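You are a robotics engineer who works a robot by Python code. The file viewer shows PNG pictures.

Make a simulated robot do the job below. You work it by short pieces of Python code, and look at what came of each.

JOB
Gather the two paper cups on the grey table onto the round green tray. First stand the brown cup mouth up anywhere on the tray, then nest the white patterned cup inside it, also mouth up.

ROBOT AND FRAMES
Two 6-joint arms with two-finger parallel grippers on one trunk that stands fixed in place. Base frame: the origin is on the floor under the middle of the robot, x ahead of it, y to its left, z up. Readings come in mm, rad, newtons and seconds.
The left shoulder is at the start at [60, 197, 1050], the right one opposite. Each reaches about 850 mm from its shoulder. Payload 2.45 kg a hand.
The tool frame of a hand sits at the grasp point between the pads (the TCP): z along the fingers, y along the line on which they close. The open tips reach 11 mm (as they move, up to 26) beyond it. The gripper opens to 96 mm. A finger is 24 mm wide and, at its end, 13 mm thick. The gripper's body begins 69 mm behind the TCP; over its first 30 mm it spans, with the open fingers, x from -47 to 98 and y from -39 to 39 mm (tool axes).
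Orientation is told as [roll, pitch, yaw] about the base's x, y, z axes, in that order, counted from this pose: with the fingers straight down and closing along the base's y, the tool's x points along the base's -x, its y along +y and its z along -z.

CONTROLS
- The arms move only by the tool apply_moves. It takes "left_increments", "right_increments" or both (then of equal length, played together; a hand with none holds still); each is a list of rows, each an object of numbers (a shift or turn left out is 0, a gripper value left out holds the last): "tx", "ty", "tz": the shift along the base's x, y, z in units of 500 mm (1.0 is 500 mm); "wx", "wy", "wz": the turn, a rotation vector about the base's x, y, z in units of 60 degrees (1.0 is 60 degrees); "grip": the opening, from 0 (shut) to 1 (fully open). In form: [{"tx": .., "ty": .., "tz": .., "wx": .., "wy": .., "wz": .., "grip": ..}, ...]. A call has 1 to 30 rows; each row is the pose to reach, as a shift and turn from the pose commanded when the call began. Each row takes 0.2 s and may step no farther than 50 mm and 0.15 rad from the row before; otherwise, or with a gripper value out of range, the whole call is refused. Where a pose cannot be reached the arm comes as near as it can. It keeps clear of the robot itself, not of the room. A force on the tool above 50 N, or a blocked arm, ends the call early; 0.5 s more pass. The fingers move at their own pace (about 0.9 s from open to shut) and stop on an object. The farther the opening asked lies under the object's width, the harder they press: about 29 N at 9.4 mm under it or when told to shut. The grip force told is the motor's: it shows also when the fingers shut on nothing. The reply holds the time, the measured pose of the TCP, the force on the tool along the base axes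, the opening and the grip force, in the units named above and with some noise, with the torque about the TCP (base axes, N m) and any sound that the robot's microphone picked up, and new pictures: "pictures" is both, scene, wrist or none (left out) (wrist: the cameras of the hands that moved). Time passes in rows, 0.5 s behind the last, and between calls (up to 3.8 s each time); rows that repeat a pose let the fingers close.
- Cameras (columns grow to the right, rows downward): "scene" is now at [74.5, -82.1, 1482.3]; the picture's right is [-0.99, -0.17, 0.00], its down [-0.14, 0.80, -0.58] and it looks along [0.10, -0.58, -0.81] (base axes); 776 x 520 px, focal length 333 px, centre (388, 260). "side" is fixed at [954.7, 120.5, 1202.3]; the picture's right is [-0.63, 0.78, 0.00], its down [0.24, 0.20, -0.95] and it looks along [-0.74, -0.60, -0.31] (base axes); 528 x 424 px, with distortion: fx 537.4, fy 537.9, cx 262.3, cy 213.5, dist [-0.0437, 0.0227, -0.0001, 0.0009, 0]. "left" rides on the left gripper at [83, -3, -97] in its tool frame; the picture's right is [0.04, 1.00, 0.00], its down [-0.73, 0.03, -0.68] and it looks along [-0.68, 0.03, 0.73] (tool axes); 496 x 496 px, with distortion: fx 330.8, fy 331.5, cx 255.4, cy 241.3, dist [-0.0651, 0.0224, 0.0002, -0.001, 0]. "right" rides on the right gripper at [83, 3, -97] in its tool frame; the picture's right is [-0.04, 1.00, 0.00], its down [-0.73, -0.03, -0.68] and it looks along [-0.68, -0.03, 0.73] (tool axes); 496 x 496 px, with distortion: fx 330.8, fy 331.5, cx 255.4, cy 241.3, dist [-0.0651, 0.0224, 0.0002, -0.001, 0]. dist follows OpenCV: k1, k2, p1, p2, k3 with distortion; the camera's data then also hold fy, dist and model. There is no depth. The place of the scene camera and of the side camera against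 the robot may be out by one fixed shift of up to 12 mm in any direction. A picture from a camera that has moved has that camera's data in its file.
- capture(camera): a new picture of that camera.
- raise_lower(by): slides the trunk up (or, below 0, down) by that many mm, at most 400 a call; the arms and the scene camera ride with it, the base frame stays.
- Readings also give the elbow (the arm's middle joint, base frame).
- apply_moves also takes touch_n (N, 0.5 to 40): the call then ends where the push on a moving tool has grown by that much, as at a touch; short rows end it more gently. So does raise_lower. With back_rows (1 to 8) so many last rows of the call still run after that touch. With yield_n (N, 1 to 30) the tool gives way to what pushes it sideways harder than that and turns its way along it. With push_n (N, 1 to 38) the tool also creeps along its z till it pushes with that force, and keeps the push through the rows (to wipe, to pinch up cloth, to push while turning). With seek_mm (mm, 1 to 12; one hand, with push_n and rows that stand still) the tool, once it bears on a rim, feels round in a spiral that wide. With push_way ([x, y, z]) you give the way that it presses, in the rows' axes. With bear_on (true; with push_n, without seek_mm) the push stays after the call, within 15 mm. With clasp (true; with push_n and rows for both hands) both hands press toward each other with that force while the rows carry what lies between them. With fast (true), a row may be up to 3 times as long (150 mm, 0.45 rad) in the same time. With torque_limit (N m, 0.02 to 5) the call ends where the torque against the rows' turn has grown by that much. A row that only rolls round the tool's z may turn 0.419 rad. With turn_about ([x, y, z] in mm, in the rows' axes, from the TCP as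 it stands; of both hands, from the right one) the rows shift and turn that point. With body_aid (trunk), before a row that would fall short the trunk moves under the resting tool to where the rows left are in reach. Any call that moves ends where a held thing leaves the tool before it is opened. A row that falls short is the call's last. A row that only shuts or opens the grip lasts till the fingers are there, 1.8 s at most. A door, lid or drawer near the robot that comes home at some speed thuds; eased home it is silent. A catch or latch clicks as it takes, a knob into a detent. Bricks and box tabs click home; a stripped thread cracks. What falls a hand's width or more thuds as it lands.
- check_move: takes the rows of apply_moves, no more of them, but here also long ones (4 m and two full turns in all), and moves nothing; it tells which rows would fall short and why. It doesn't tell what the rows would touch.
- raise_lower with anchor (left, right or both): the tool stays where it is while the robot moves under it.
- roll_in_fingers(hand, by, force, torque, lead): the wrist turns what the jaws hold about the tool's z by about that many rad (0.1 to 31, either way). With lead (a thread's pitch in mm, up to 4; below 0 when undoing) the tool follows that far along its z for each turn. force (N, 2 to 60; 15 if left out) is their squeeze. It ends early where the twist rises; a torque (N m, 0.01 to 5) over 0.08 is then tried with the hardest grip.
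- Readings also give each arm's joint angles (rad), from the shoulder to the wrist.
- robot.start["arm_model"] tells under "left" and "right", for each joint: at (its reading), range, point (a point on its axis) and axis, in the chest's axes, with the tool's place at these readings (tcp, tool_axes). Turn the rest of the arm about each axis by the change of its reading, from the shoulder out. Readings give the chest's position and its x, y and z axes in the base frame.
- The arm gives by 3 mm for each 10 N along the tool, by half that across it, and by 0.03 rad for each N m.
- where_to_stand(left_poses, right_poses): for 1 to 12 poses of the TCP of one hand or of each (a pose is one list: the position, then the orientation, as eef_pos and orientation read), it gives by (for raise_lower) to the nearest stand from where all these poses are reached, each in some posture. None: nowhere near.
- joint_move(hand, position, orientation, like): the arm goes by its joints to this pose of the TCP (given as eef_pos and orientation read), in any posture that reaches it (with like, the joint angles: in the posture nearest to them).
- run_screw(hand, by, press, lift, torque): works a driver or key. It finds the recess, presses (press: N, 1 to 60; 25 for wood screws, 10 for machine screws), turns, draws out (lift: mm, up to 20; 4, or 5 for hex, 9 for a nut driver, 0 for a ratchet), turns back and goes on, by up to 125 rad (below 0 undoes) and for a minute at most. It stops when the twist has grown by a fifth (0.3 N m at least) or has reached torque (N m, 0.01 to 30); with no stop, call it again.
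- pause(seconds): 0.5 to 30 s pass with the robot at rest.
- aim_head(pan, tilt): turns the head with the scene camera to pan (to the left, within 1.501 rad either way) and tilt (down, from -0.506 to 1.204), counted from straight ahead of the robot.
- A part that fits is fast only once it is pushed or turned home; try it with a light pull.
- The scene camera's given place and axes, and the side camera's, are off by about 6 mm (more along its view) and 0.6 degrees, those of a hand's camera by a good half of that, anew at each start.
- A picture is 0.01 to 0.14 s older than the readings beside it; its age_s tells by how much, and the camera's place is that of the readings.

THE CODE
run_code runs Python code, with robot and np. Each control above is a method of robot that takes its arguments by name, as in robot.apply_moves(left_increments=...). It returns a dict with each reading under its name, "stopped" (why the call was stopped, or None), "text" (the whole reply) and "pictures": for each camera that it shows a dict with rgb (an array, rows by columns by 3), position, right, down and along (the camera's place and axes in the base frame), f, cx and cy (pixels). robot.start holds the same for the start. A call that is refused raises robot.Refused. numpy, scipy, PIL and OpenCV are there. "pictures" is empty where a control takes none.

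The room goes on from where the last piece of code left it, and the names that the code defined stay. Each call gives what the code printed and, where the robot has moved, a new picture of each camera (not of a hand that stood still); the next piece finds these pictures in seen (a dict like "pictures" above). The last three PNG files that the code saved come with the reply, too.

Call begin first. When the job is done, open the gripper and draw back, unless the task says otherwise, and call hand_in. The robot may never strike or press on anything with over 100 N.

Request:
begin()

```text
The code runs in /workdir/runs/start0.
clock: 0.0
left_eef_pos: [436.6, -45.3, 1016.6]
left_orientation: [0.002, 0.0, -0.001]
left_wrist_force: [-0.1, 0.1, 0.4]
left_wrist_torque: [0.0, 0.01, -0.05]
left_finger_gap: 96.1
left_finger_force: 0.1
left_joint angles: [-0.66, 0.651, 0.0, 1.595, -0.304, 1.133, 0.822]
left_elbow: [244.3, 148.0, 1328.3]
right_eef_pos: [291.9, -427.6, 1014.3]
right_orientation: [0.0, 0.0, 0.0]
right_wrist_force: [0.1, 0.0, 0.7]
right_wrist_torque: [0.03, 0.0, -0.02]
right_finger_gap: 96.0
right_finger_force: 0.1
right_joint angles: [0.581, -0.099, 0.0, 2.082, -0.349, 0.99, -0.414]
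right_elbow: [62.8, -317.6, 1364.4]
trunk travel left (down, up): [-525.0, 65.0]
chest position: [0.1, -0.0, 1047.6]
chest axes: [[1.0, 0.0002, -0.0004], [-0.0002, 1.0, 0.0], [0.0004, 0.0, 1.0]]
head pan, tilt: [-1.403, 0.948]
at 0 s; pictures: scene, right, left, side
```

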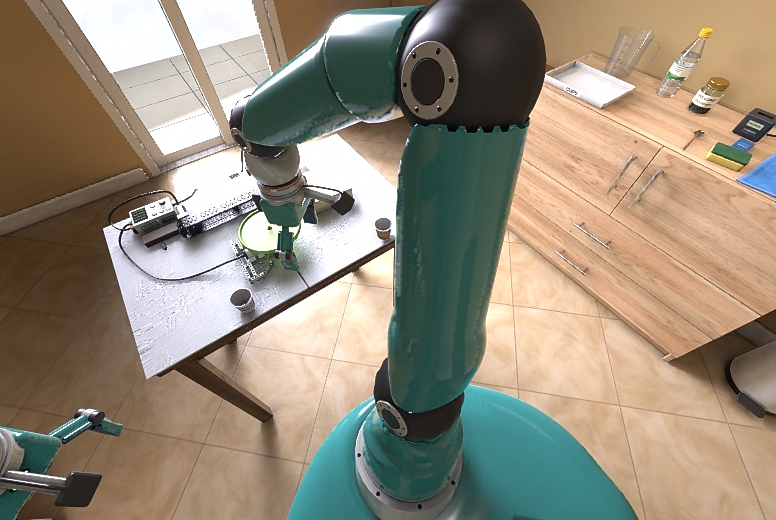

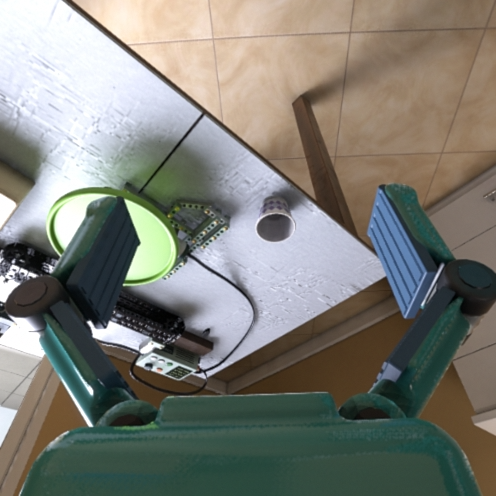

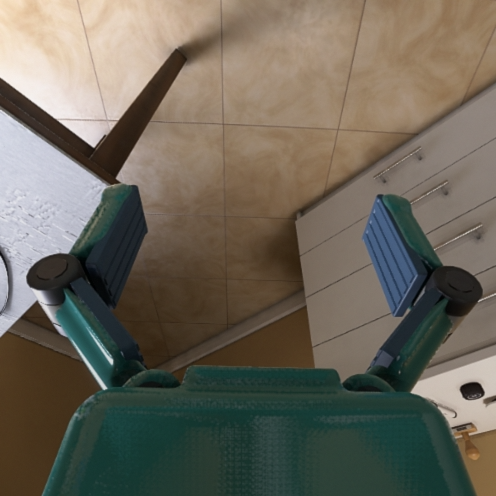

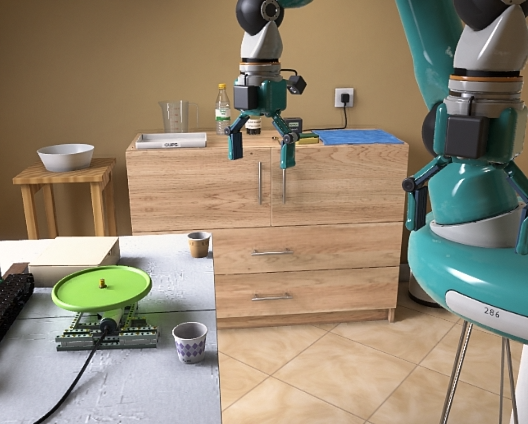

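```python
from PIL import Image
import cv2, json
P=robot.start['pictures']
for k,v in P.items():
    print(k,{a:(np.round(b,4).tolist() if not isinstance(b,str) else b) for a,b in v.items() if a!='rgb'})
def crop(p,box,s,name):
    im=Image.fromarray(p['rgb']).crop(box); im=im.resize((im.width*s,im.height*s),Image.LANCZOS); im.save(name)
crop(P['side'],(0,210,260,424),4,'a.png')
crop(P['scene'],(90,130,410,390),3,'b.png')
crop(P['right'],(0,120,330,420),3,'c.png')
print(robot.start.keys()); print(robot.start['arm_model'])
```

```text
scene {'position': [74.5, -82.1, 1482.3], 'right': [-0.9861, -0.1661, 0.0004], 'down': [-0.1352, 0.8008, -0.5835], 'along': [0.0966, -0.5755, -0.8121], 'f': 333.1, 'cx': 388.0, 'cy': 260.0, 'age_s': 0.018}
right {'position': [210.6, -425.5, 1108.7], 'right': [0.0407, 0.9992, 0.0002], 'down': [0.7324, -0.03, 0.6803], 'along': [0.6798, -0.0276, -0.7329], 'f': 330.8, 'cx': 255.4, 'cy': 241.3, 'fy': 331.5, 'dist': [-0.0651, 0.0224, 0.0002, -0.001, 0.0], 'model': 'radial', 'age_s': 0.015}
left {'position': [351.5, -49.1, 1112.0], 'right': [-0.0392, 0.9992, -0.0002], 'down': [0.7337, 0.0289, 0.6788], 'along': [0.6782, 0.0264, -0.7343], 'f': 330.8, 'cx': 255.4, 'cy': 241.3, 'fy': 331.5, 'dist': [-0.0651, 0.0224, 0.0002, -0.001, 0.0], 'model': 'radial', 'age_s': 0.032}
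side {'position': [954.7, 120.5, 1202.3], 'right': [-0.6283, 0.778, 0.0], 'down': [0.2417, 0.1952, -0.9505], 'along': [-0.7395, -0.5972, -0.3107], 'f': 537.4, 'cx': 262.3, 'cy': 213.5, 'fy': 537.9, 'dist': [-0.0437, 0.0227, -0.0001, 0.0009, 0.0], 'model': 'radial', 'age_s': 0.04}
dict_keys(['stopped', 'text', 'clock', 'left_eef_pos', 'left_orientation', 'left_wrist_force', 'left_wrist_torque', 'left_finger_gap', 'left_finger_force', 'left_joint angles', 'left_elbow', 'right_eef_pos', 'right_orientation', 'right_wrist_force', 'right_wrist_torque', 'right_finger_gap', 'right_finger_force', 'right_joint angles', 'right_elbow', 'trunk travel left (down, up)', 'chest position', 'chest axes', 'head pan, tilt', 'pictures', 'arm_model'])
{'left': {'at': [-0.66008, 0.65153, 0.0, 1.59488, -0.30369, 1.13359, 0.82257], 'range': [[-2.25147, 2.25147], [-1.46608, 2.05949], [0.0, 0.0], [0.03491, 2.56563], [-2.86234, 2.86234], [-2.00713, 2.00713], [-3.00197, 3.00197]], 'point': [[59.6, 143.0, -147.0], [59.6, 197.2, 1.5], [107.6, 189.5, 89.4], [242.1, 148.0, 280.1], [315.9, 84.1, 272.2], [435.5, -44.6, 190.1], [435.5, -44.6, 120.1]], 'axis': [[-0.0004, 0.3429, 0.9394], [0.6132, 0.7421, -0.2707], [0.0, 0.0, 0.0], [0.6132, 0.7421, -0.2707], [-0.6167, 0.6639, 0.4231], [0.7328, 0.6805, 0.0003], [-0.0005, 0.0001, 1.0]], 'slides': [False, False, False, False, False, False, False], 'tcp': [435.6, -44.7, -31.5], 'tool_axes': [[-1.0, -0.0002, -0.0005], [-0.0002, 1.0, -0.0001], [0.0005, -0.0001, -1.0]]}, 'right': {'at': [0.58207, -0.10001, 0.0, 2.08253, -0.34959, 0.99013, -0.41399], 'range': [[-2.25147, 2.25147], [-1.46608, 2.05949], [0.0, 0.0], [0.03491, 2.56563], [-2.86234, 2.86234], [-2.00713, 2.00713], [-3.00197, 3.00197]], 'point': [[59.6, -142.9, -147.0], [59.6, -197.2, 1.5], [51.1, -226.2, 97.3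], [61.0, -313.6, 317.4], [142.7, -362.7, 295.3], [291.2, -427.9, 188.9], [291.3, -427.9, 118.9]], 'axis': [[0.0004, 0.3429, -0.9394], [0.5496, 0.7847, 0.2866], [0.0, 0.0, 0.0], [0.5496, 0.7847, 0.2866], [0.7658, -0.3361, -0.5483], [0.402, 0.9156, 0.0002], [0.0004, 0.0, -1.0]], 'slides': [False, False, False, False, False, False, False], 'tcp': [291.3, -427.9, -32.7], 'tool_axes': [[-1.0, -0.0003, -0.0004], [-0.0003, 1.0, 0.0], [0.0004, 0.0, -1.0]]}}
at 0 s; pictures: a.png, b.png, c.png
```

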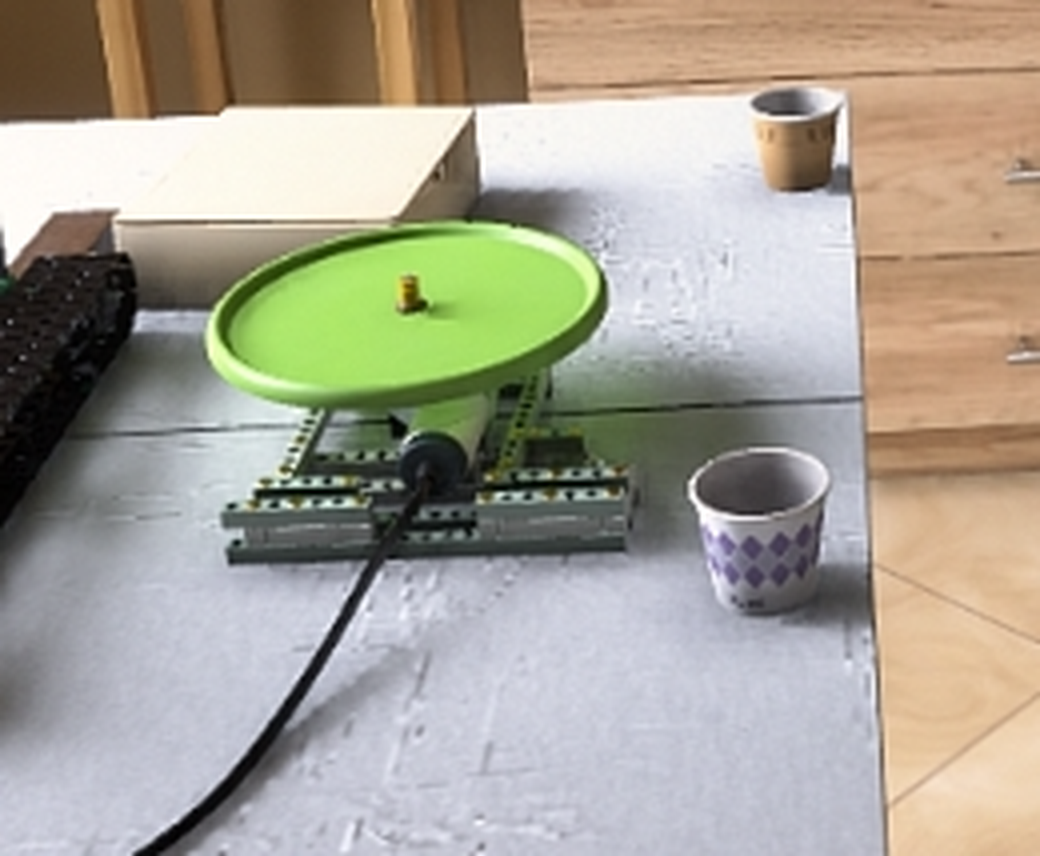

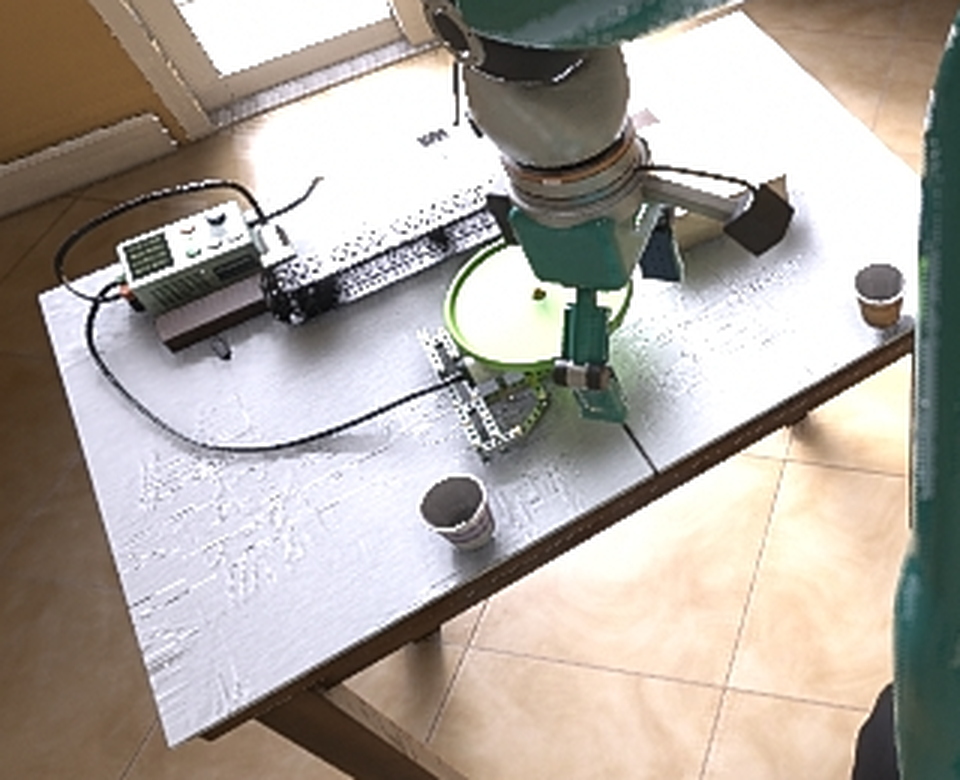

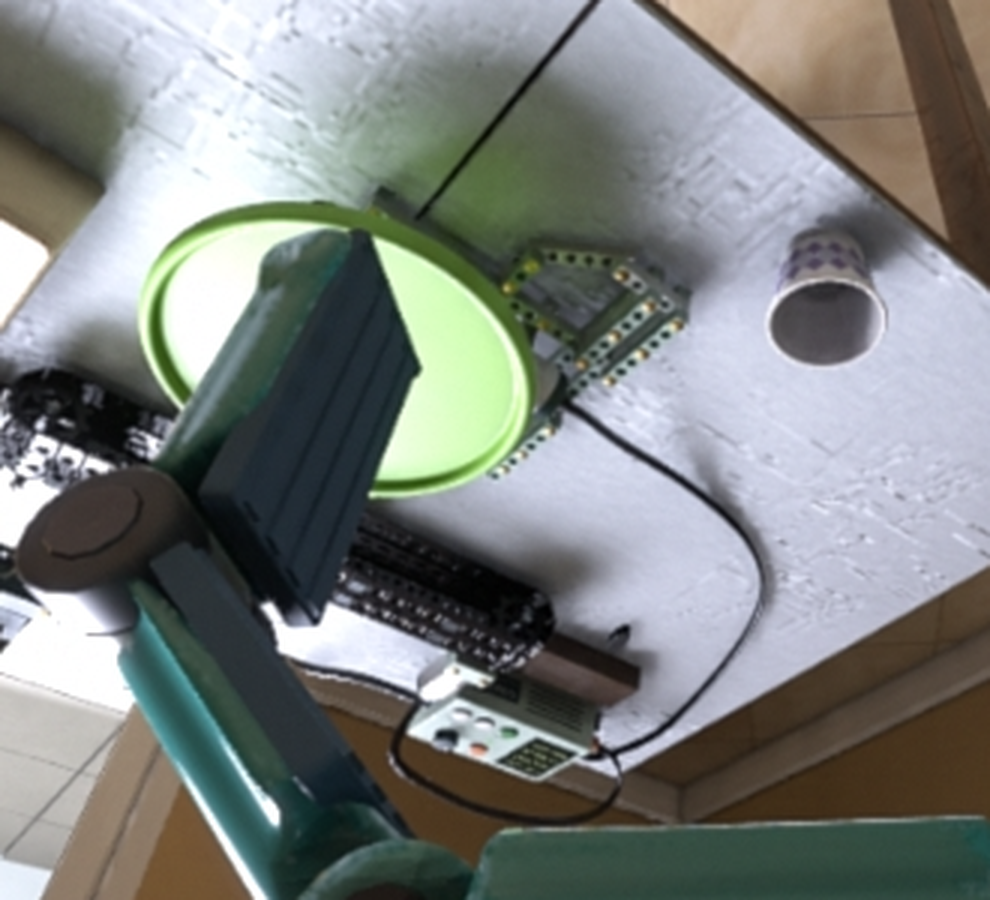

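```python
from scipy.optimize import least_squares
from scipy.spatial.transform import Rotation as Rot
def K(p): return np.array([[p['f'],0,p['cx']],[0,p.get('fy',p['f']),p['cy']],[0,0,1.]])
def Rm(p): return np.array([p['right'],p['down'],p['along']],float)
def ray(p,u,v):
    d=np.array(p.get('dist',[0]*5),float)
    n=cv2.undistortPoints(np.array([[[u,v]]],float),K(p),d)[0,0]
    r=Rm(p).T@np.array([n[0],n[1],1.]); return np.array(p['position'],float),r/np.linalg.norm(r)
def proj(p,X):
    X=np.atleast_2d(np.array(X,float)); c=(X-np.array(p['position']))@Rm(p).T
    uv,_=cv2.projectPoints(c,np.zeros(3),np.zeros(3),K(p),np.array(p.get('dist',[0]*5),float)); return uv[:,0,:]
def tri(obs):
    A=np.zeros((3,3));b=np.zeros(3);R=[]
    for p,u,v in obs:
        o,d=ray(p,u,v);M=np.eye(3)-np.outer(d,d);A+=M;b+=M@o;R.append((o,M))
    X=np.linalg.solve(A,b); return X.round(1),[round(float(np.linalg.norm(M@(X-o))),1) for o,M in R]
def onz(p,u,v,z):
    o,d=ray(p,u,v); return (o+d*(z-o[2])/d[2]).round(1)
sd,sc,rt=P['side'],P['scene'],P['right']
print('white rim',tri([(sd,760/4,210+483/4),(sc,90+454/3,130+503/3),(rt,826/3,120+321/3)]))
print('brown rim',tri([(sd,796/4,210+102/4),(sc,90+880/3,130+283/3)]))
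print('peg',tri([(sd,408/4,210+280/4),(sc,90+540/3,130+292/3)]))
print('seam end',tri([(sd,861/4,210+398/4),(sc,90+659/3,130+474/3),(rt,203,113)]))
```

```text
white rim (array([ 478.9, -407.1,  791.4]), [4.4, 1.5, 4.8])
brown rim (array([ 187.1, -681.2,  794.8]), [4.2, 4.2])
peg (array([ 482. , -610.3,  813. ]), [0.5, 0.5])
seam end (array([ 346.6, -484.2,  745.9]), [5.1, 1.2, 6.2])
at 0 s; pictures: none, as the robot has not moved
```

```python
R0=np.diag([-1.,1,-1])
def RT(o): return Rot.from_euler('xyz',o).as_matrix()@R0
def ORI(R): return Rot.from_matrix(R@R0.T).as_euler('xyz')
last=robot.start
cmd={'p':np.array(last['right_eef_pos'],float),'R':RT(last['right_orientation'])}
def rows_to(pos,R,step=30,astep=0.12,grip=None,hold=0):
    dp=np.array(pos,float)-cmd['p']; rv=Rot.from_matrix(R@cmd['R'].T).as_rotvec()
    n=max(1,int(np.ceil(max(np.linalg.norm(dp)/step,np.linalg.norm(rv)/astep))))
    rows=[]
    for i in list(range(1,n+1))+[n]*hold:
        s=i/n; t=dp*s/500; w=rv*s/(np.pi/3)
        r=dict(tx=t[0],ty=t[1],tz=t[2],wx=w[0],wy=w[1],wz=w[2])
        r={k:float(v) for k,v in r.items()}
        if grip is not None: r['grip']=float(grip)
        rows.append(r)
    return rows
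def rep(r):
    print('t',r['clock'],'stop',r['stopped'],'pos',r['right_eef_pos'],'ori',r['right_orientation'],'F',r['right_wrist_force'],'T',r['right_wrist_torque'],'gap',r['right_finger_gap'],'gf',r['right_finger_force'])
    for l in r['text'].split('\n'):
        if 'sound' in l.lower() or 'heard' in l.lower() or 'short' in l.lower(): print('  !!',l)
def go(pos=None,ori=None,step=30,astep=0.12,grip=None,hold=0,R=None,**kw):
    global last
    if pos is None: pos=cmd['p']
    if R is None: R=cmd['R'] if ori is None else RT(ori)
    rows=rows_to(pos,R,step,astep,grip,hold)
    assert len(rows)<=30,len(rows)
    r=robot.apply_moves(right_increments=rows,**kw); last=r
    if r['stopped']:
        cmd['p']=np.array(r['right_eef_pos'],float); cmd['R']=RT(r['right_orientation'])
    else:
        cmd['p']=np.array(pos,float); cmd['R']=R
    rep(r); return r
def chk(pos,ori):
    r=robot.check_move(right_increments=rows_to(pos,RT(ori),50,0.15)); print(r['text'])
chk([400,-530,970],[0,0,-0.8])
r=go([400,-530,970],[0,0,-0.8],hold=2)
print(r['text'])
```

```text
every row is in reach
t 2.9 stop None pos [399.7, -531.6, 969.9] ori [0.0, -0.003, -0.801] F [-0.1, 0.4, 1.2] T [0.03, -0.04, -0.03] gap 96.0 gf 0.0
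clock: 2.9
left_eef_pos: [436.6, -45.5, 1016.1]
left_orientation: [0.002, 0.0, -0.001]
left_wrist_force: [0.3, 0.4, -0.2]
left_mean force: [0.03, -0.06, 0.03]
left_wrist_torque: [-0.02, 0.01, 0.01]
left_finger_gap: 96.1
left_finger_force: 0.0
left_joint angles: [-0.66, 0.653, 0.0, 1.595, -0.304, 1.133, 0.822]
left_elbow: [245.1, 150.4, 1326.5]
right_eef_pos: [399.7, -531.6, 969.9]
right_orientation: [0.0, -0.003, -0.801]
right_wrist_force: [-0.1, 0.4, 1.2]
right_mean force: [0.43, -0.16, 0.21]
right_wrist_torque: [0.03, -0.04, -0.03]
right_finger_gap: 96.0
right_finger_force: 0.0
right_joint angles: [0.663, 0.347, 0.0, 1.531, -0.316, 1.063, 0.265]
right_elbow: [173.3, -384.9, 1302.8]
right joints allow a turn about the tool's z of: [2.618, -3.142]
trunk travel left (down, up): [-525.0, 65.0]
chest position: [0.1, -0.0, 1047.6]
chest axes: [[1.0, 0.0002, -0.0004], [-0.0002, 1.0, 0.0], [0.0004, 0.0, 1.0]]
head pan, tilt: [-1.403, 0.948]
at 3 s; pictures: scene, right, side
```

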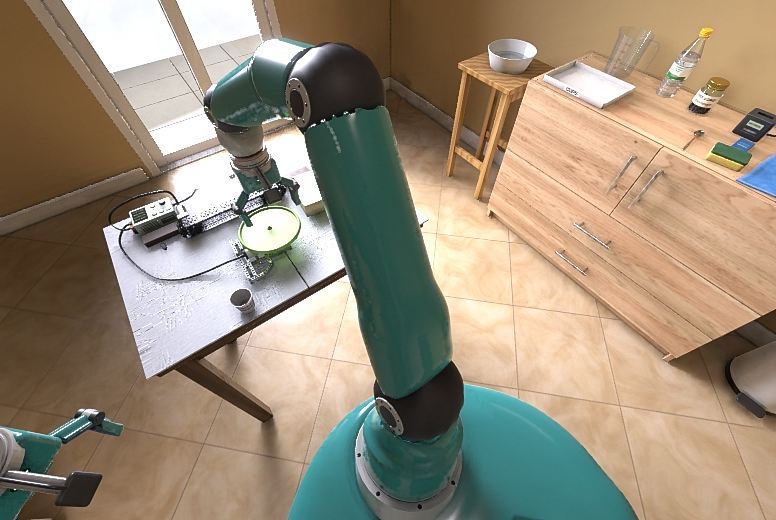

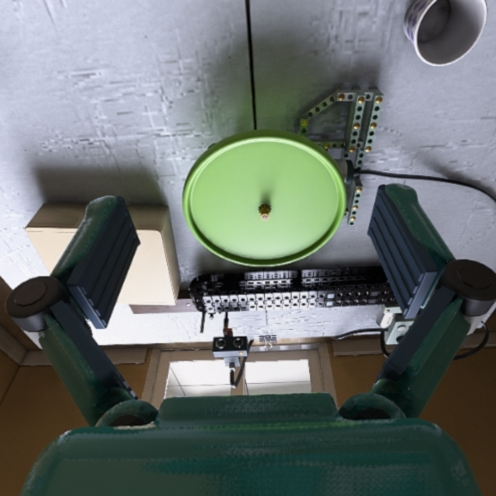

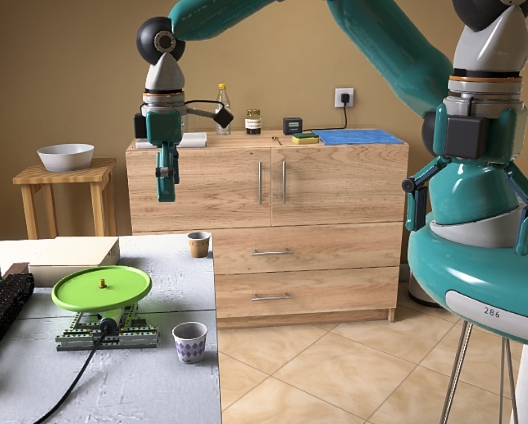

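```python
V={}
V['0']=P['right']; V['1']=seen['right']; S1=seen['side']
go([470,-470,930],[0,0,-1.4],hold=3); V['2']=robot.capture(camera='right')['pictures']['right']
go([350,-610,930],[0,0,-0.1],hold=3); V['3']=robot.capture(camera='right')['pictures']['right']
for k in '123': crop(V[k],(0,0,496,400),2,f'v{k}.png')
```

```text
t 4.6 stop None pos [471.0, -471.0, 931.4] ori [0.0, 0.001, -1.401] F [-0.1, -0.5, -0.3] T [0.01, 0.01, 0.0] gap 96.0 gf 0.0
t 7.5 stop None pos [351.3, -610.3, 932.2] ori [-0.003, -0.001, -0.1] F [0.2, 0.6, 0.1] T [0.0, 0.02, 0.01] gap 96.0 gf 0.0
at 8 s; pictures: scene, right, side, v1.png, v2.png, v3.png
```

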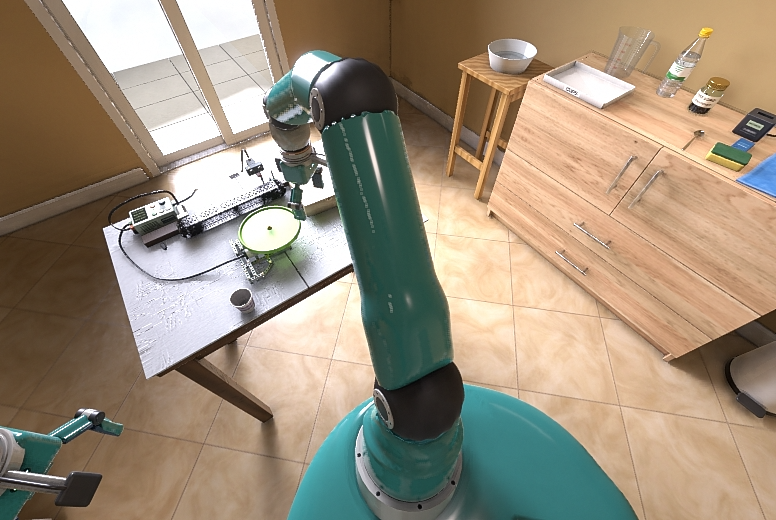

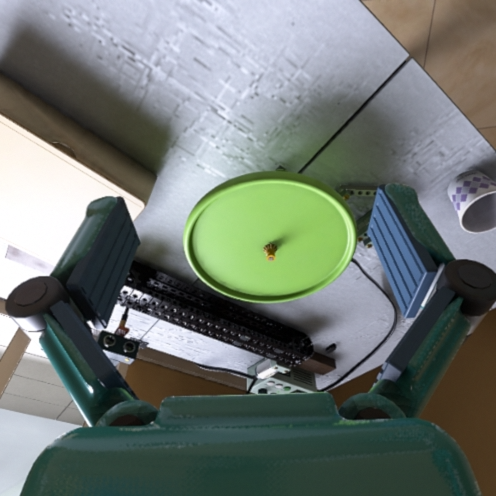

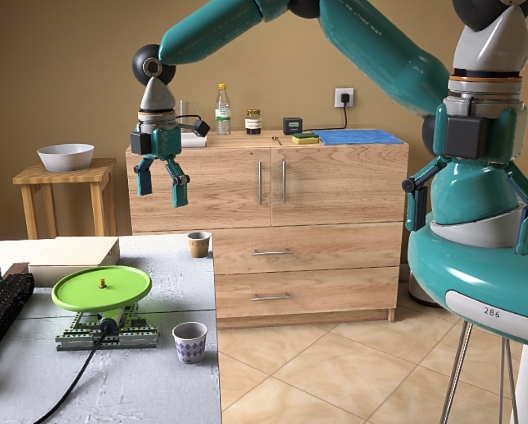

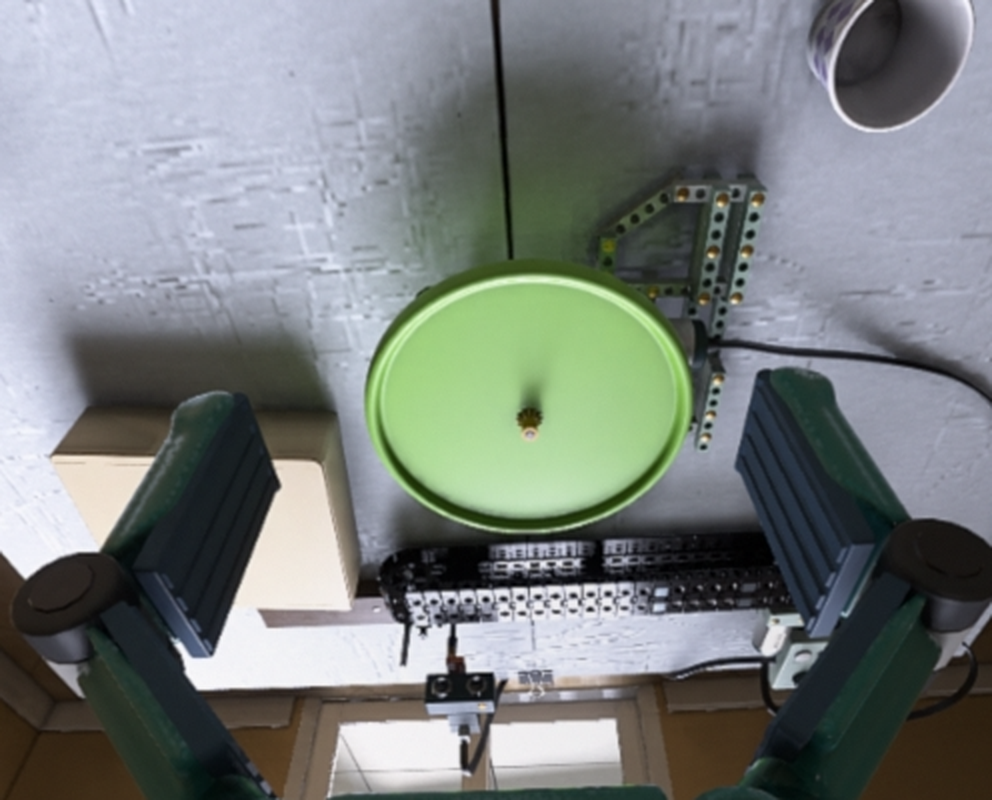

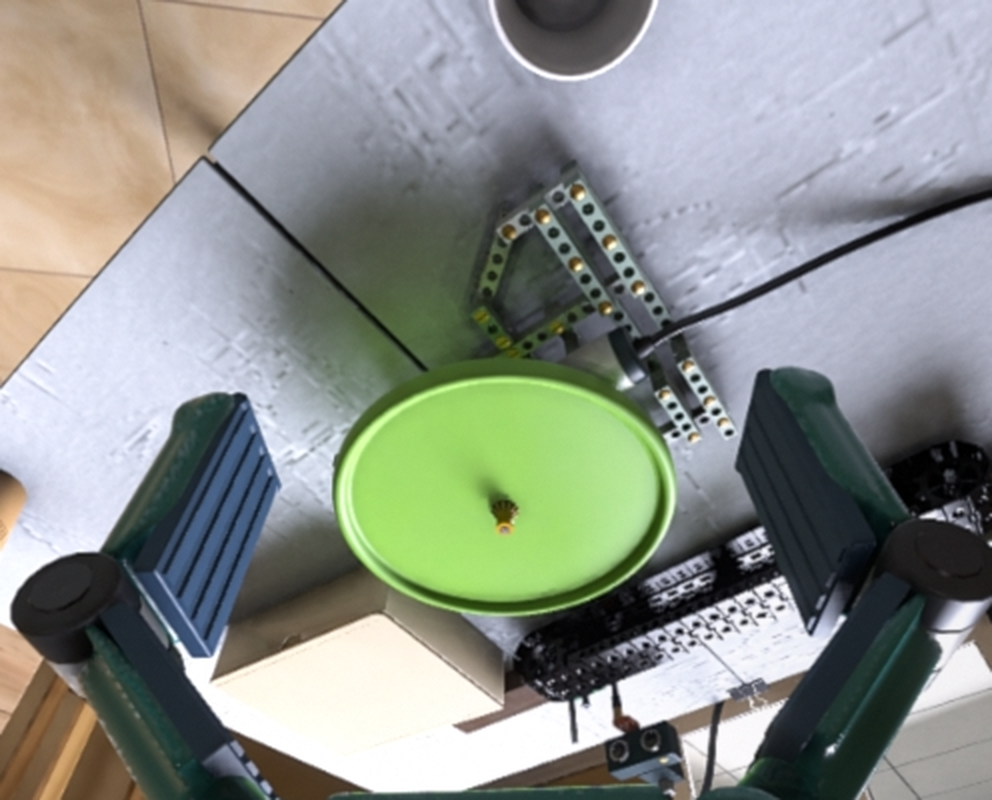

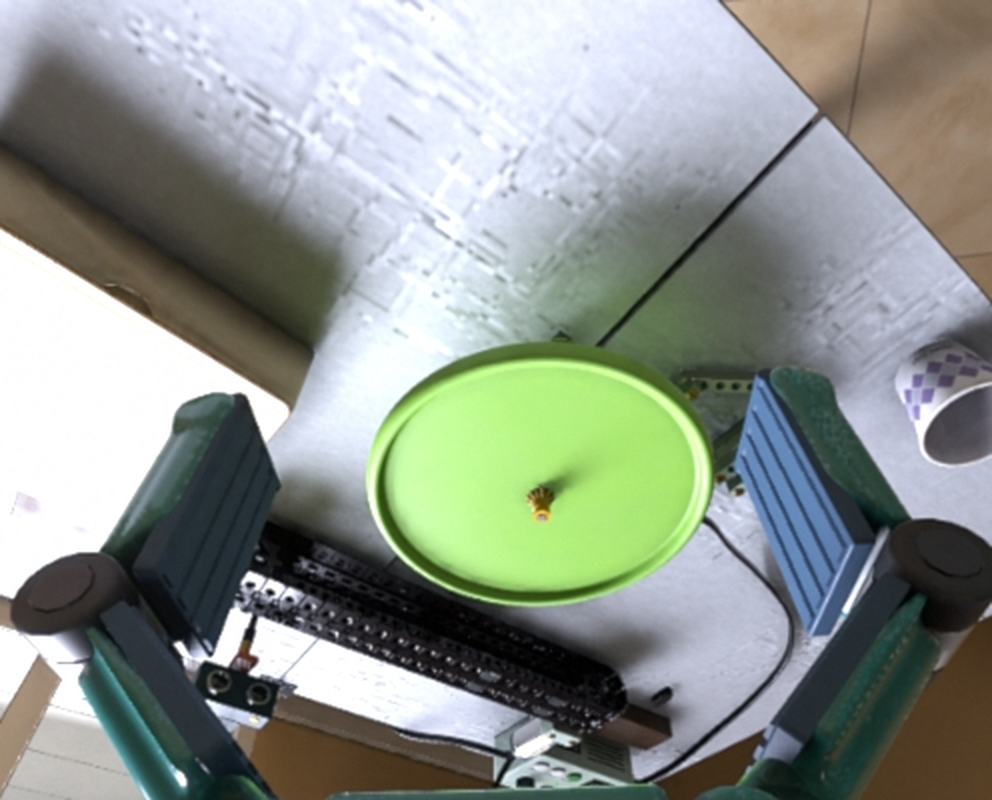

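```python
def q(k,U,W,s=2,o=(0,0)): return (V[k],o[0]+(U+.5)/s-.5,o[1]+(W+.5)/s-.5)
print('peg top',tri([q('1',529,434),q('2',505,529),q('3',541,517)]))
print('peg base',tri([q('1',529,417),q('2',504,511),q('3',541,498)]))
print('seam',tri([q('2',210,155),q('3',819,114),(V['0'],203,113)]))
print('screwA',tri([q('1',758,199),q('2',578,191)]), tri([q('1',682,194),q('2',509,231)]),tri([q('1',704,440),q('2',695,438)]))
for k in '123':
    b={'1':(170,115,360,280),'2':(155,165,350,320),'3':(170,160,365,315)}[k]
    crop(V[k],b,5,f'v{k}.png')
```

```text
peg top (array([ 486.9, -616.7,  812.7]), [1.5, 0.8, 2.0])
peg base (array([ 486.2, -616. ,  800.9]), [1.8, 0.4, 2.1])
seam (array([ 351. , -488.4,  743.5]), [2.7, 1.2, 1.5])
screwA (array([ 497.4, -475.2,  764.2]), [0.1, 0.1]) (array([ 473.5, -497.8,  756. ]), [0.1, 0.1]) (array([ 568.3, -567.5,  792. ]), [0.8, 0.8])
at 8 s; pictures: v1.png, v2.png, v3.png
```

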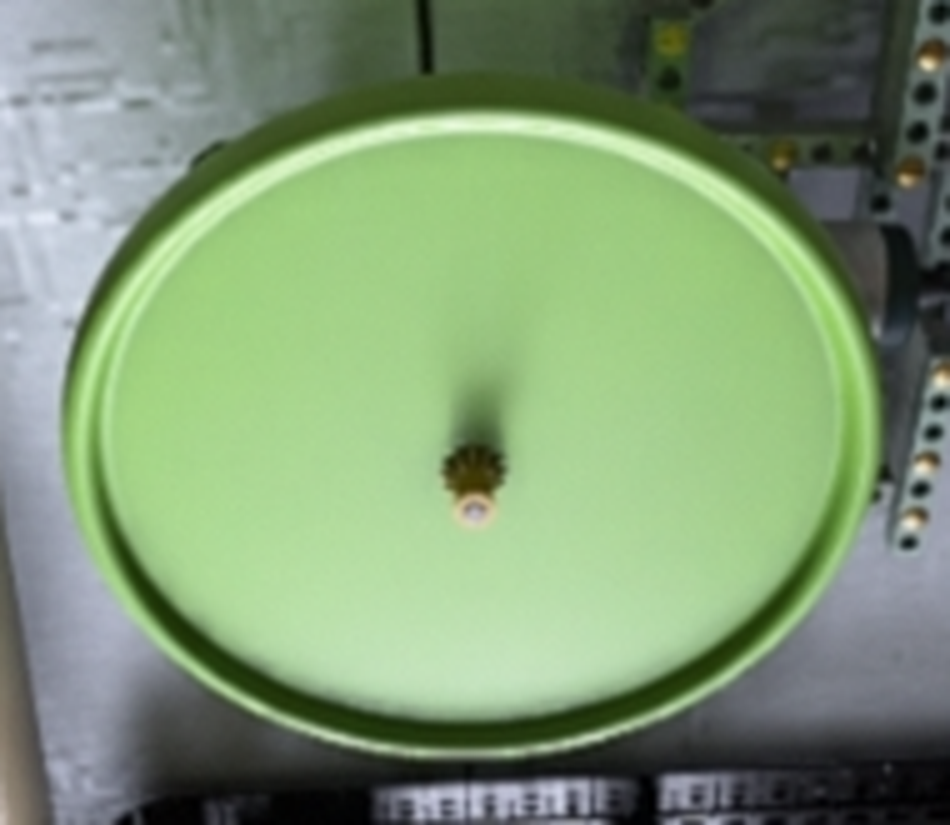

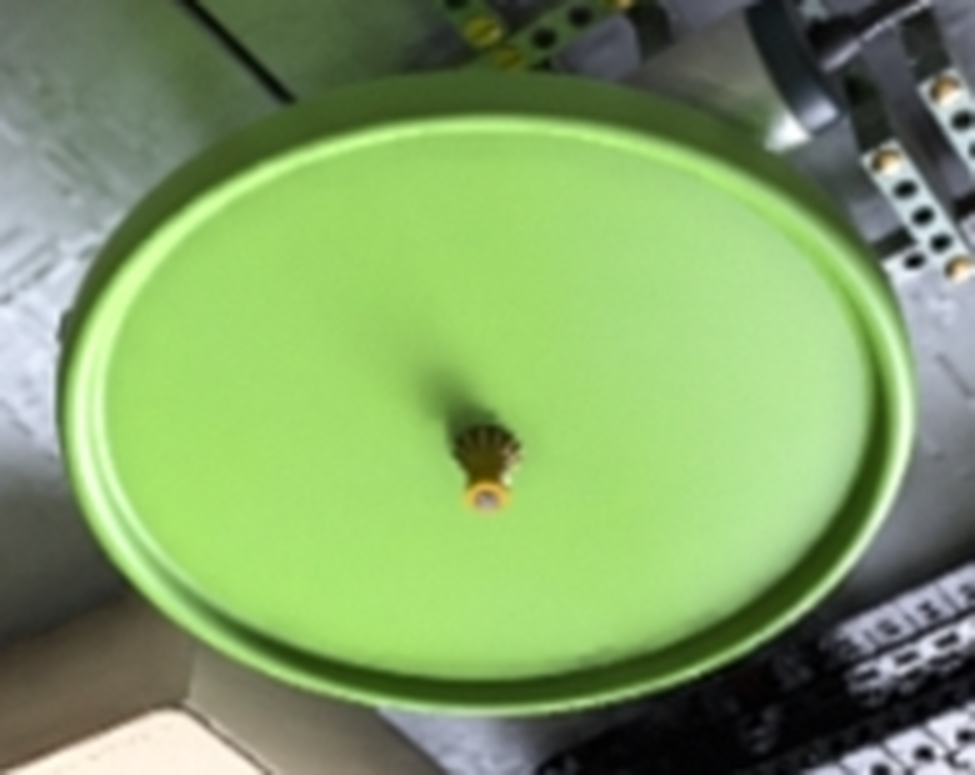

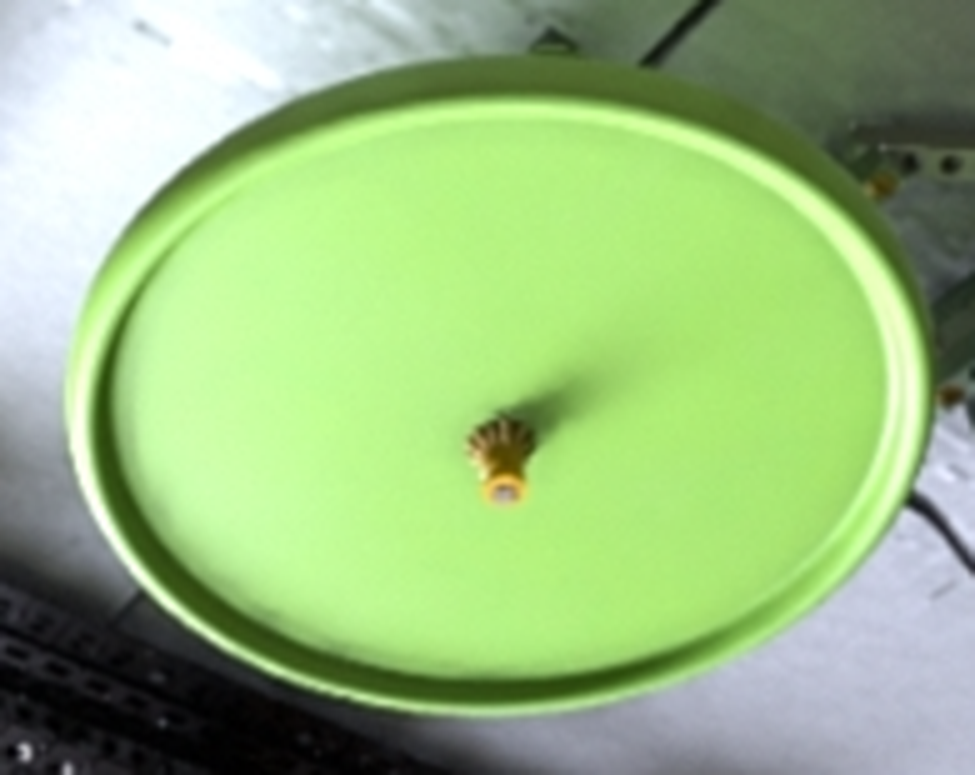

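```python
def fitcirc(obs,x0,fixn=False):
    rays=[ray(p,u,v) for p,u,v in obs]
    def res(x):
        c=x[:3]; n=np.array([0,0,1.]) if fixn else np.array([x[4],x[5],1.]); n=n/np.linalg.norm(n)
        out=[]
        for o,d in rays:
            X=o+d*((c-o)@n)/(d@n); out.append(np.linalg.norm(X-c)-x[3])
        return out
    s=least_squares(res,x0); return s.x.round(3),np.sqrt(np.mean(s.fun**2)).round(2)
pts={'1':((170,115),[(480,112),(250,178),(110,320),(80,430),(150,620),(300,722),(470,752),(650,715),(800,600),(862,430),(800,262),(660,148)]),
'2':((155,165),[(490,118),(300,158),(150,260),(80,400),(140,565),(300,680),(490,708),(700,665),(850,540),(903,400),(840,245),(680,145)]),
'3':((170,160),[(520,98),(300,143),(140,255),(80,400),(150,570),(320,685),(510,708),(700,665),(860,530),(913,380),(850,215),(700,122)])}
obs=[q(k,U,W,5,o) for k,(o,L) in pts.items() for U,W in L]
tx,e=fitcirc(obs,[486,-616,805,75,0,0]); print(tx,e)
def circ(c,r,n=(0,0,1),N=72):
    n=np.array(n,float);n/=np.linalg.norm(n);a=np.cross(n,[0,1,0]);a/=np.linalg.norm(a);b=np.cross(n,a)
    t=np.linspace(0,2*np.pi,N);return np.array(c)+r*(np.outer(np.cos(t),a)+np.outer(np.sin(t),b))
def overlay(p,curves,box,s,name):
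    im=np.array(Image.fromarray(p['rgb']).crop(box).resize(((box[2]-box[0])*s,(box[3]-box[1])*s),Image.LANCZOS))
    for C in curves:
        uv=(proj(p,C)-np.array(box[:2])+.5)*s-.5
        for u,v in uv: cv2.circle(im,(int(round(u)),int(round(v))),1,(255,0,0),-1)
    Image.fromarray(im).save(name)
overlay(S1,[circ(tx[:3],tx[3],(tx[4],tx[5],1))],(30,240,230,380),5,'a.png')
```

```text
[ 4.87363e+02 -6.16845e+02  8.02445e+02  7.78730e+01 -4.00000e-03
  1.70000e-02] 1.48
at 8 s; pictures: a.png
```

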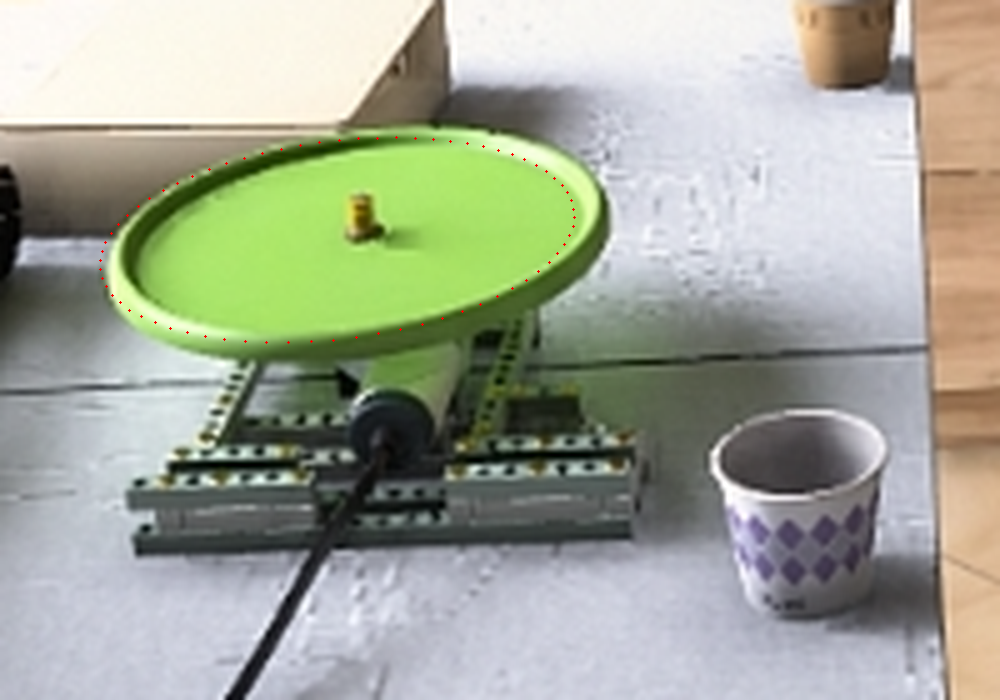

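```python
def view(t,yaw,back,z,key):
    p=[t[0]-back*np.cos(yaw),t[1]-back*np.sin(yaw),z]
    go(p,[0,0,yaw],hold=3); V[key]=robot.capture(camera='right')['pictures']['right']
B=[190,-685,793]
for yaw in (-0.8,-1.6,-2.3):
    print(robot.where_to_stand(right_poses=[[B[0]-30*np.cos(yaw),B[1]-30*np.sin(yaw),880,0,0,yaw],[B[0],B[1],765,0,0,yaw]])['text'])
view(B,-0.6,30,880,'b1')
view(B,-1.5,30,880,'b2')
view(B,-2.4,30,880,'b3')
for k in ('b1','b2','b3'): crop(V[k],(155,100,355,300),5,f'{k}.png')
```

```text
by: 0.0
by: 0.0
by: 0.0
t 9.9 stop None pos [164.8, -668.3, 882.8] ori [-0.005, -0.004, -0.601] F [0.2, -0.3, 0.2] T [0.01, -0.02, -0.02] gap 96.0 gf 0.0
t 12.1 stop None pos [187.0, -655.5, 881.5] ori [0.0, 0.0, -1.5] F [0.3, 0.3, 1.2] T [-0.01, 0.01, 0.03] gap 96.0 gf 0.1
t 14.4 stop None pos [212.6, -666.7, 881.8] ori [0.002, -0.004, -2.398] F [-0.2, 0.3, -0.4] T [0.0, -0.02, 0.04] gap 96.0 gf 0.1
at 14 s; pictures: scene, right, side, b1.png, b2.png, b3.png
```

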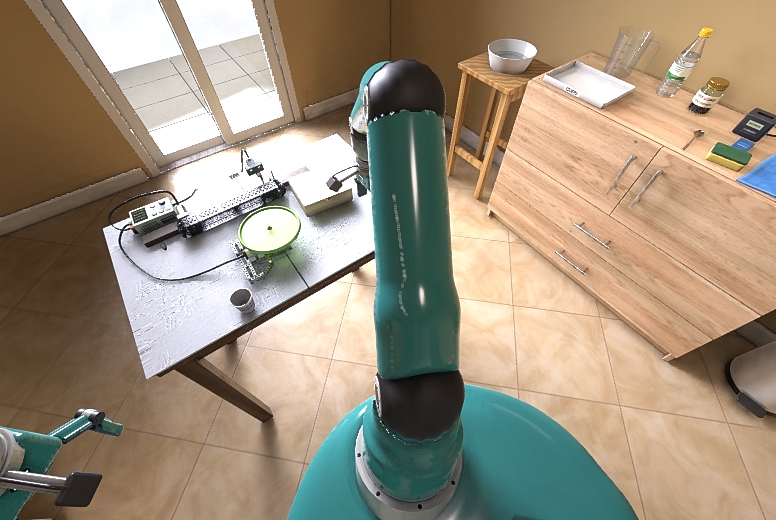

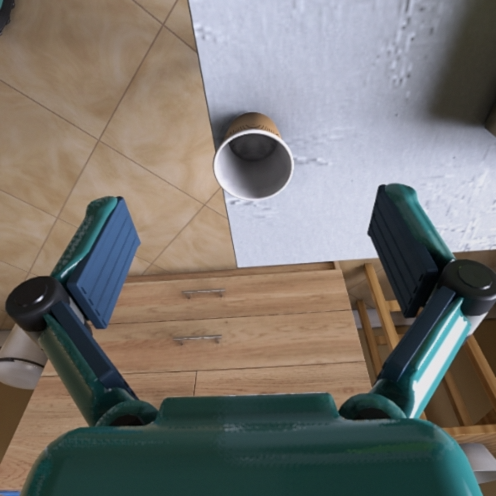

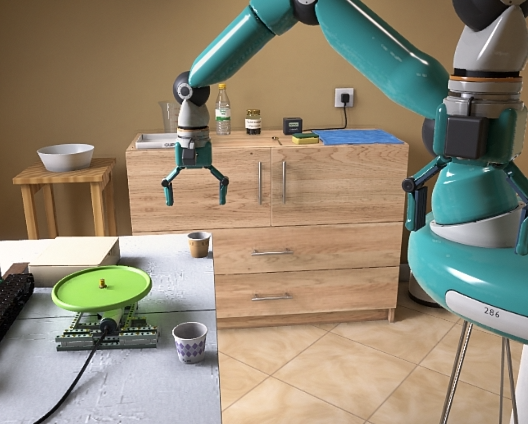

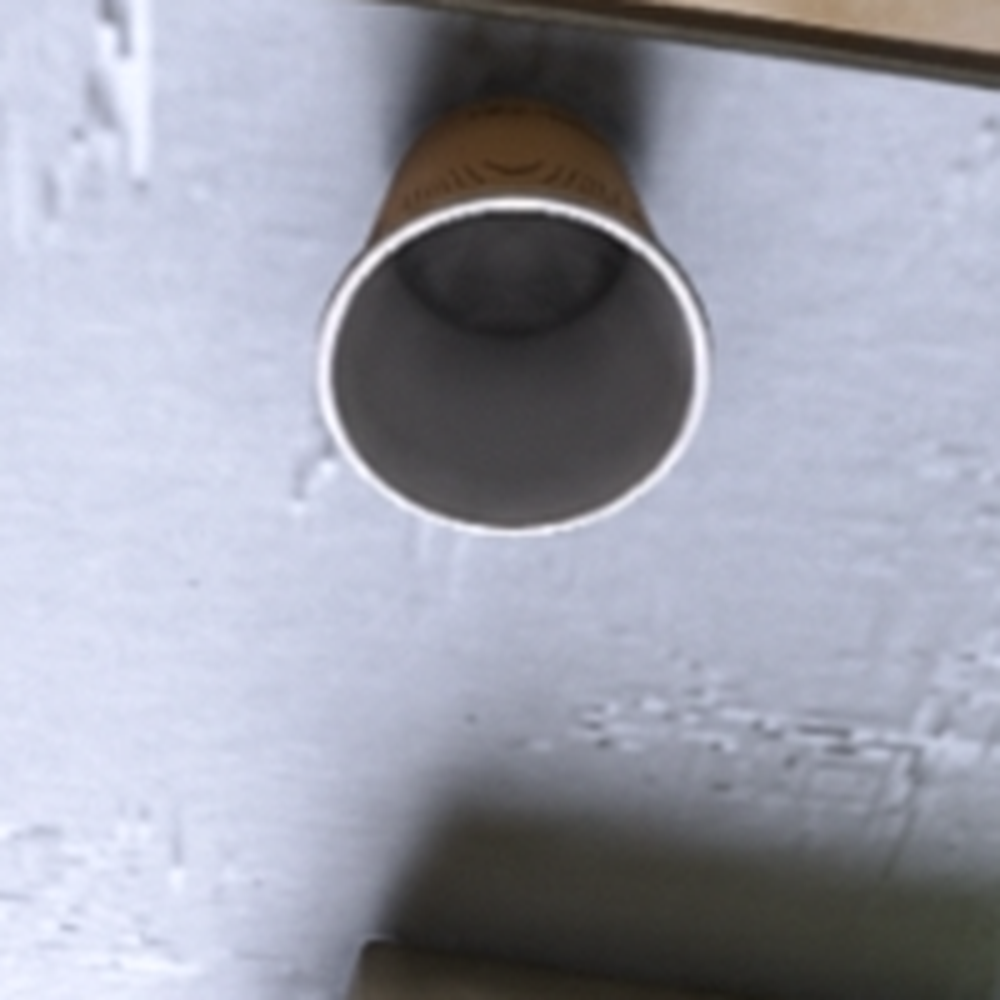

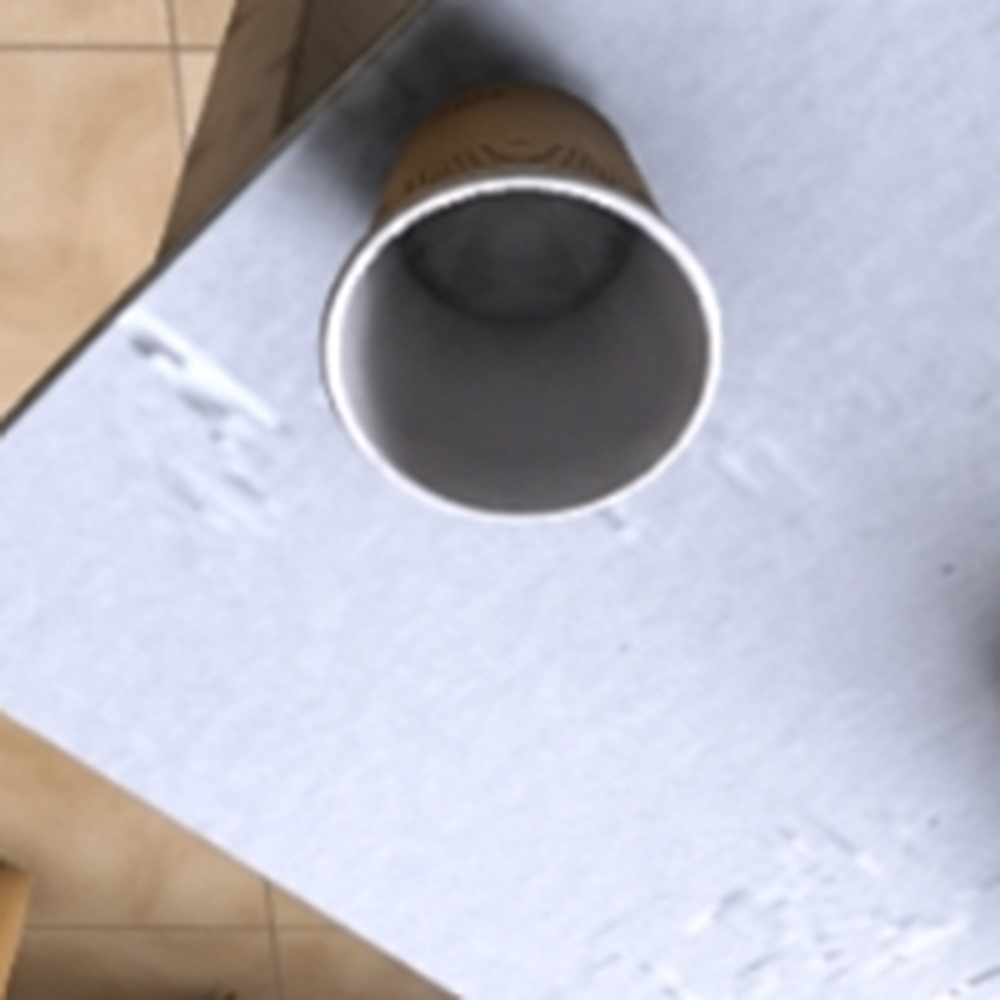

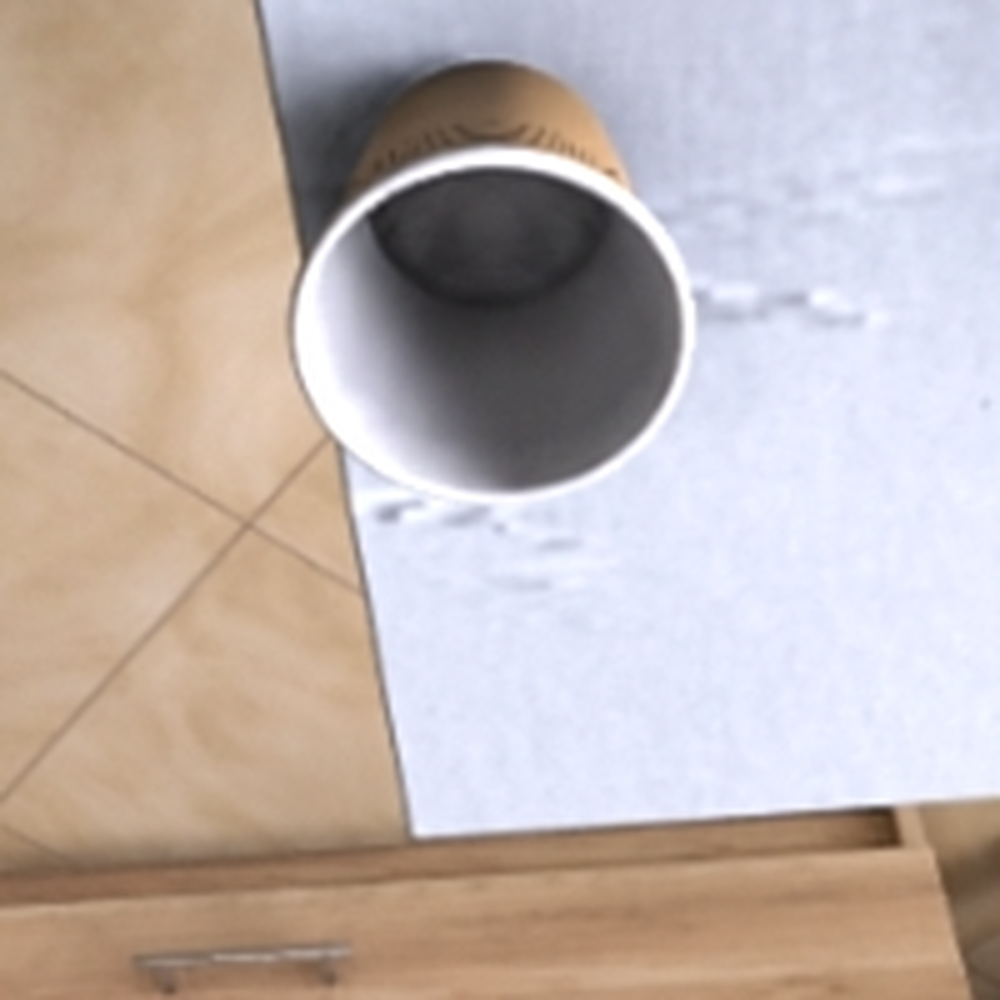

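```python
pb={'b1':[(513,203),(400,238),(325,370),(385,490),(515,530),(645,485),(702,370),(635,240)],
'b2':[(522,183),(405,218),(334,345),(395,475),(527,518),(655,470),(714,345),(645,222)],
'b3':[(495,156),(375,192),(300,325),(365,455),(500,496),(630,448),(688,320),(618,194)]}
obsB=[q(k,U,W,5,(155,100)) for k,L in pb.items() for U,W in L]
print(fitcirc(obsB,[190,-685,793,25],True))
go([300,-560,920],[0,0,-1.3])
Wc=[482,-411,792]
view(Wc,-1.4,30,880,'w1')
view(Wc,-0.4,30,880,'w2')
view(Wc,0.6,30,880,'w3')
for k in ('w1','w2','w3'): crop(V[k],(155,100,355,300),5,f'{k}.png')
```

```text
(array([ 192.186, -685.537,  788.444,   24.854]), np.float64(1.37))
t 16.9 stop None pos [300.9, -559.3, 920.7] ori [-0.004, -0.002, -1.302] F [-0.2, -0.3, -0.2] T [-0.02, -0.02, 0.02] gap 96.0 gf 0.1
t 19.5 stop None pos [476.4, -380.7, 880.3] ori [-0.005, -0.001, -1.398] F [-0.3, -0.1, 0.1] T [0.0, 0.03, -0.02] gap 96.0 gf 0.0
t 21.9 stop None pos [453.8, -400.1, 881.3] ori [0.004, 0.002, -0.402] F [0.2, 0.7, 0.2] T [0.04, 0.01, -0.01] gap 96.0 gf 0.1
t 24.4 stop None pos [456.3, -429.1, 881.9] ori [0.004, -0.001, 0.601] F [0.1, 0.3, 0.6] T [-0.01, 0.0, 0.02] gap 96.0 gf 0.1
at 24 s; pictures: scene, right, side, w1.png, w2.png, w3.png
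```

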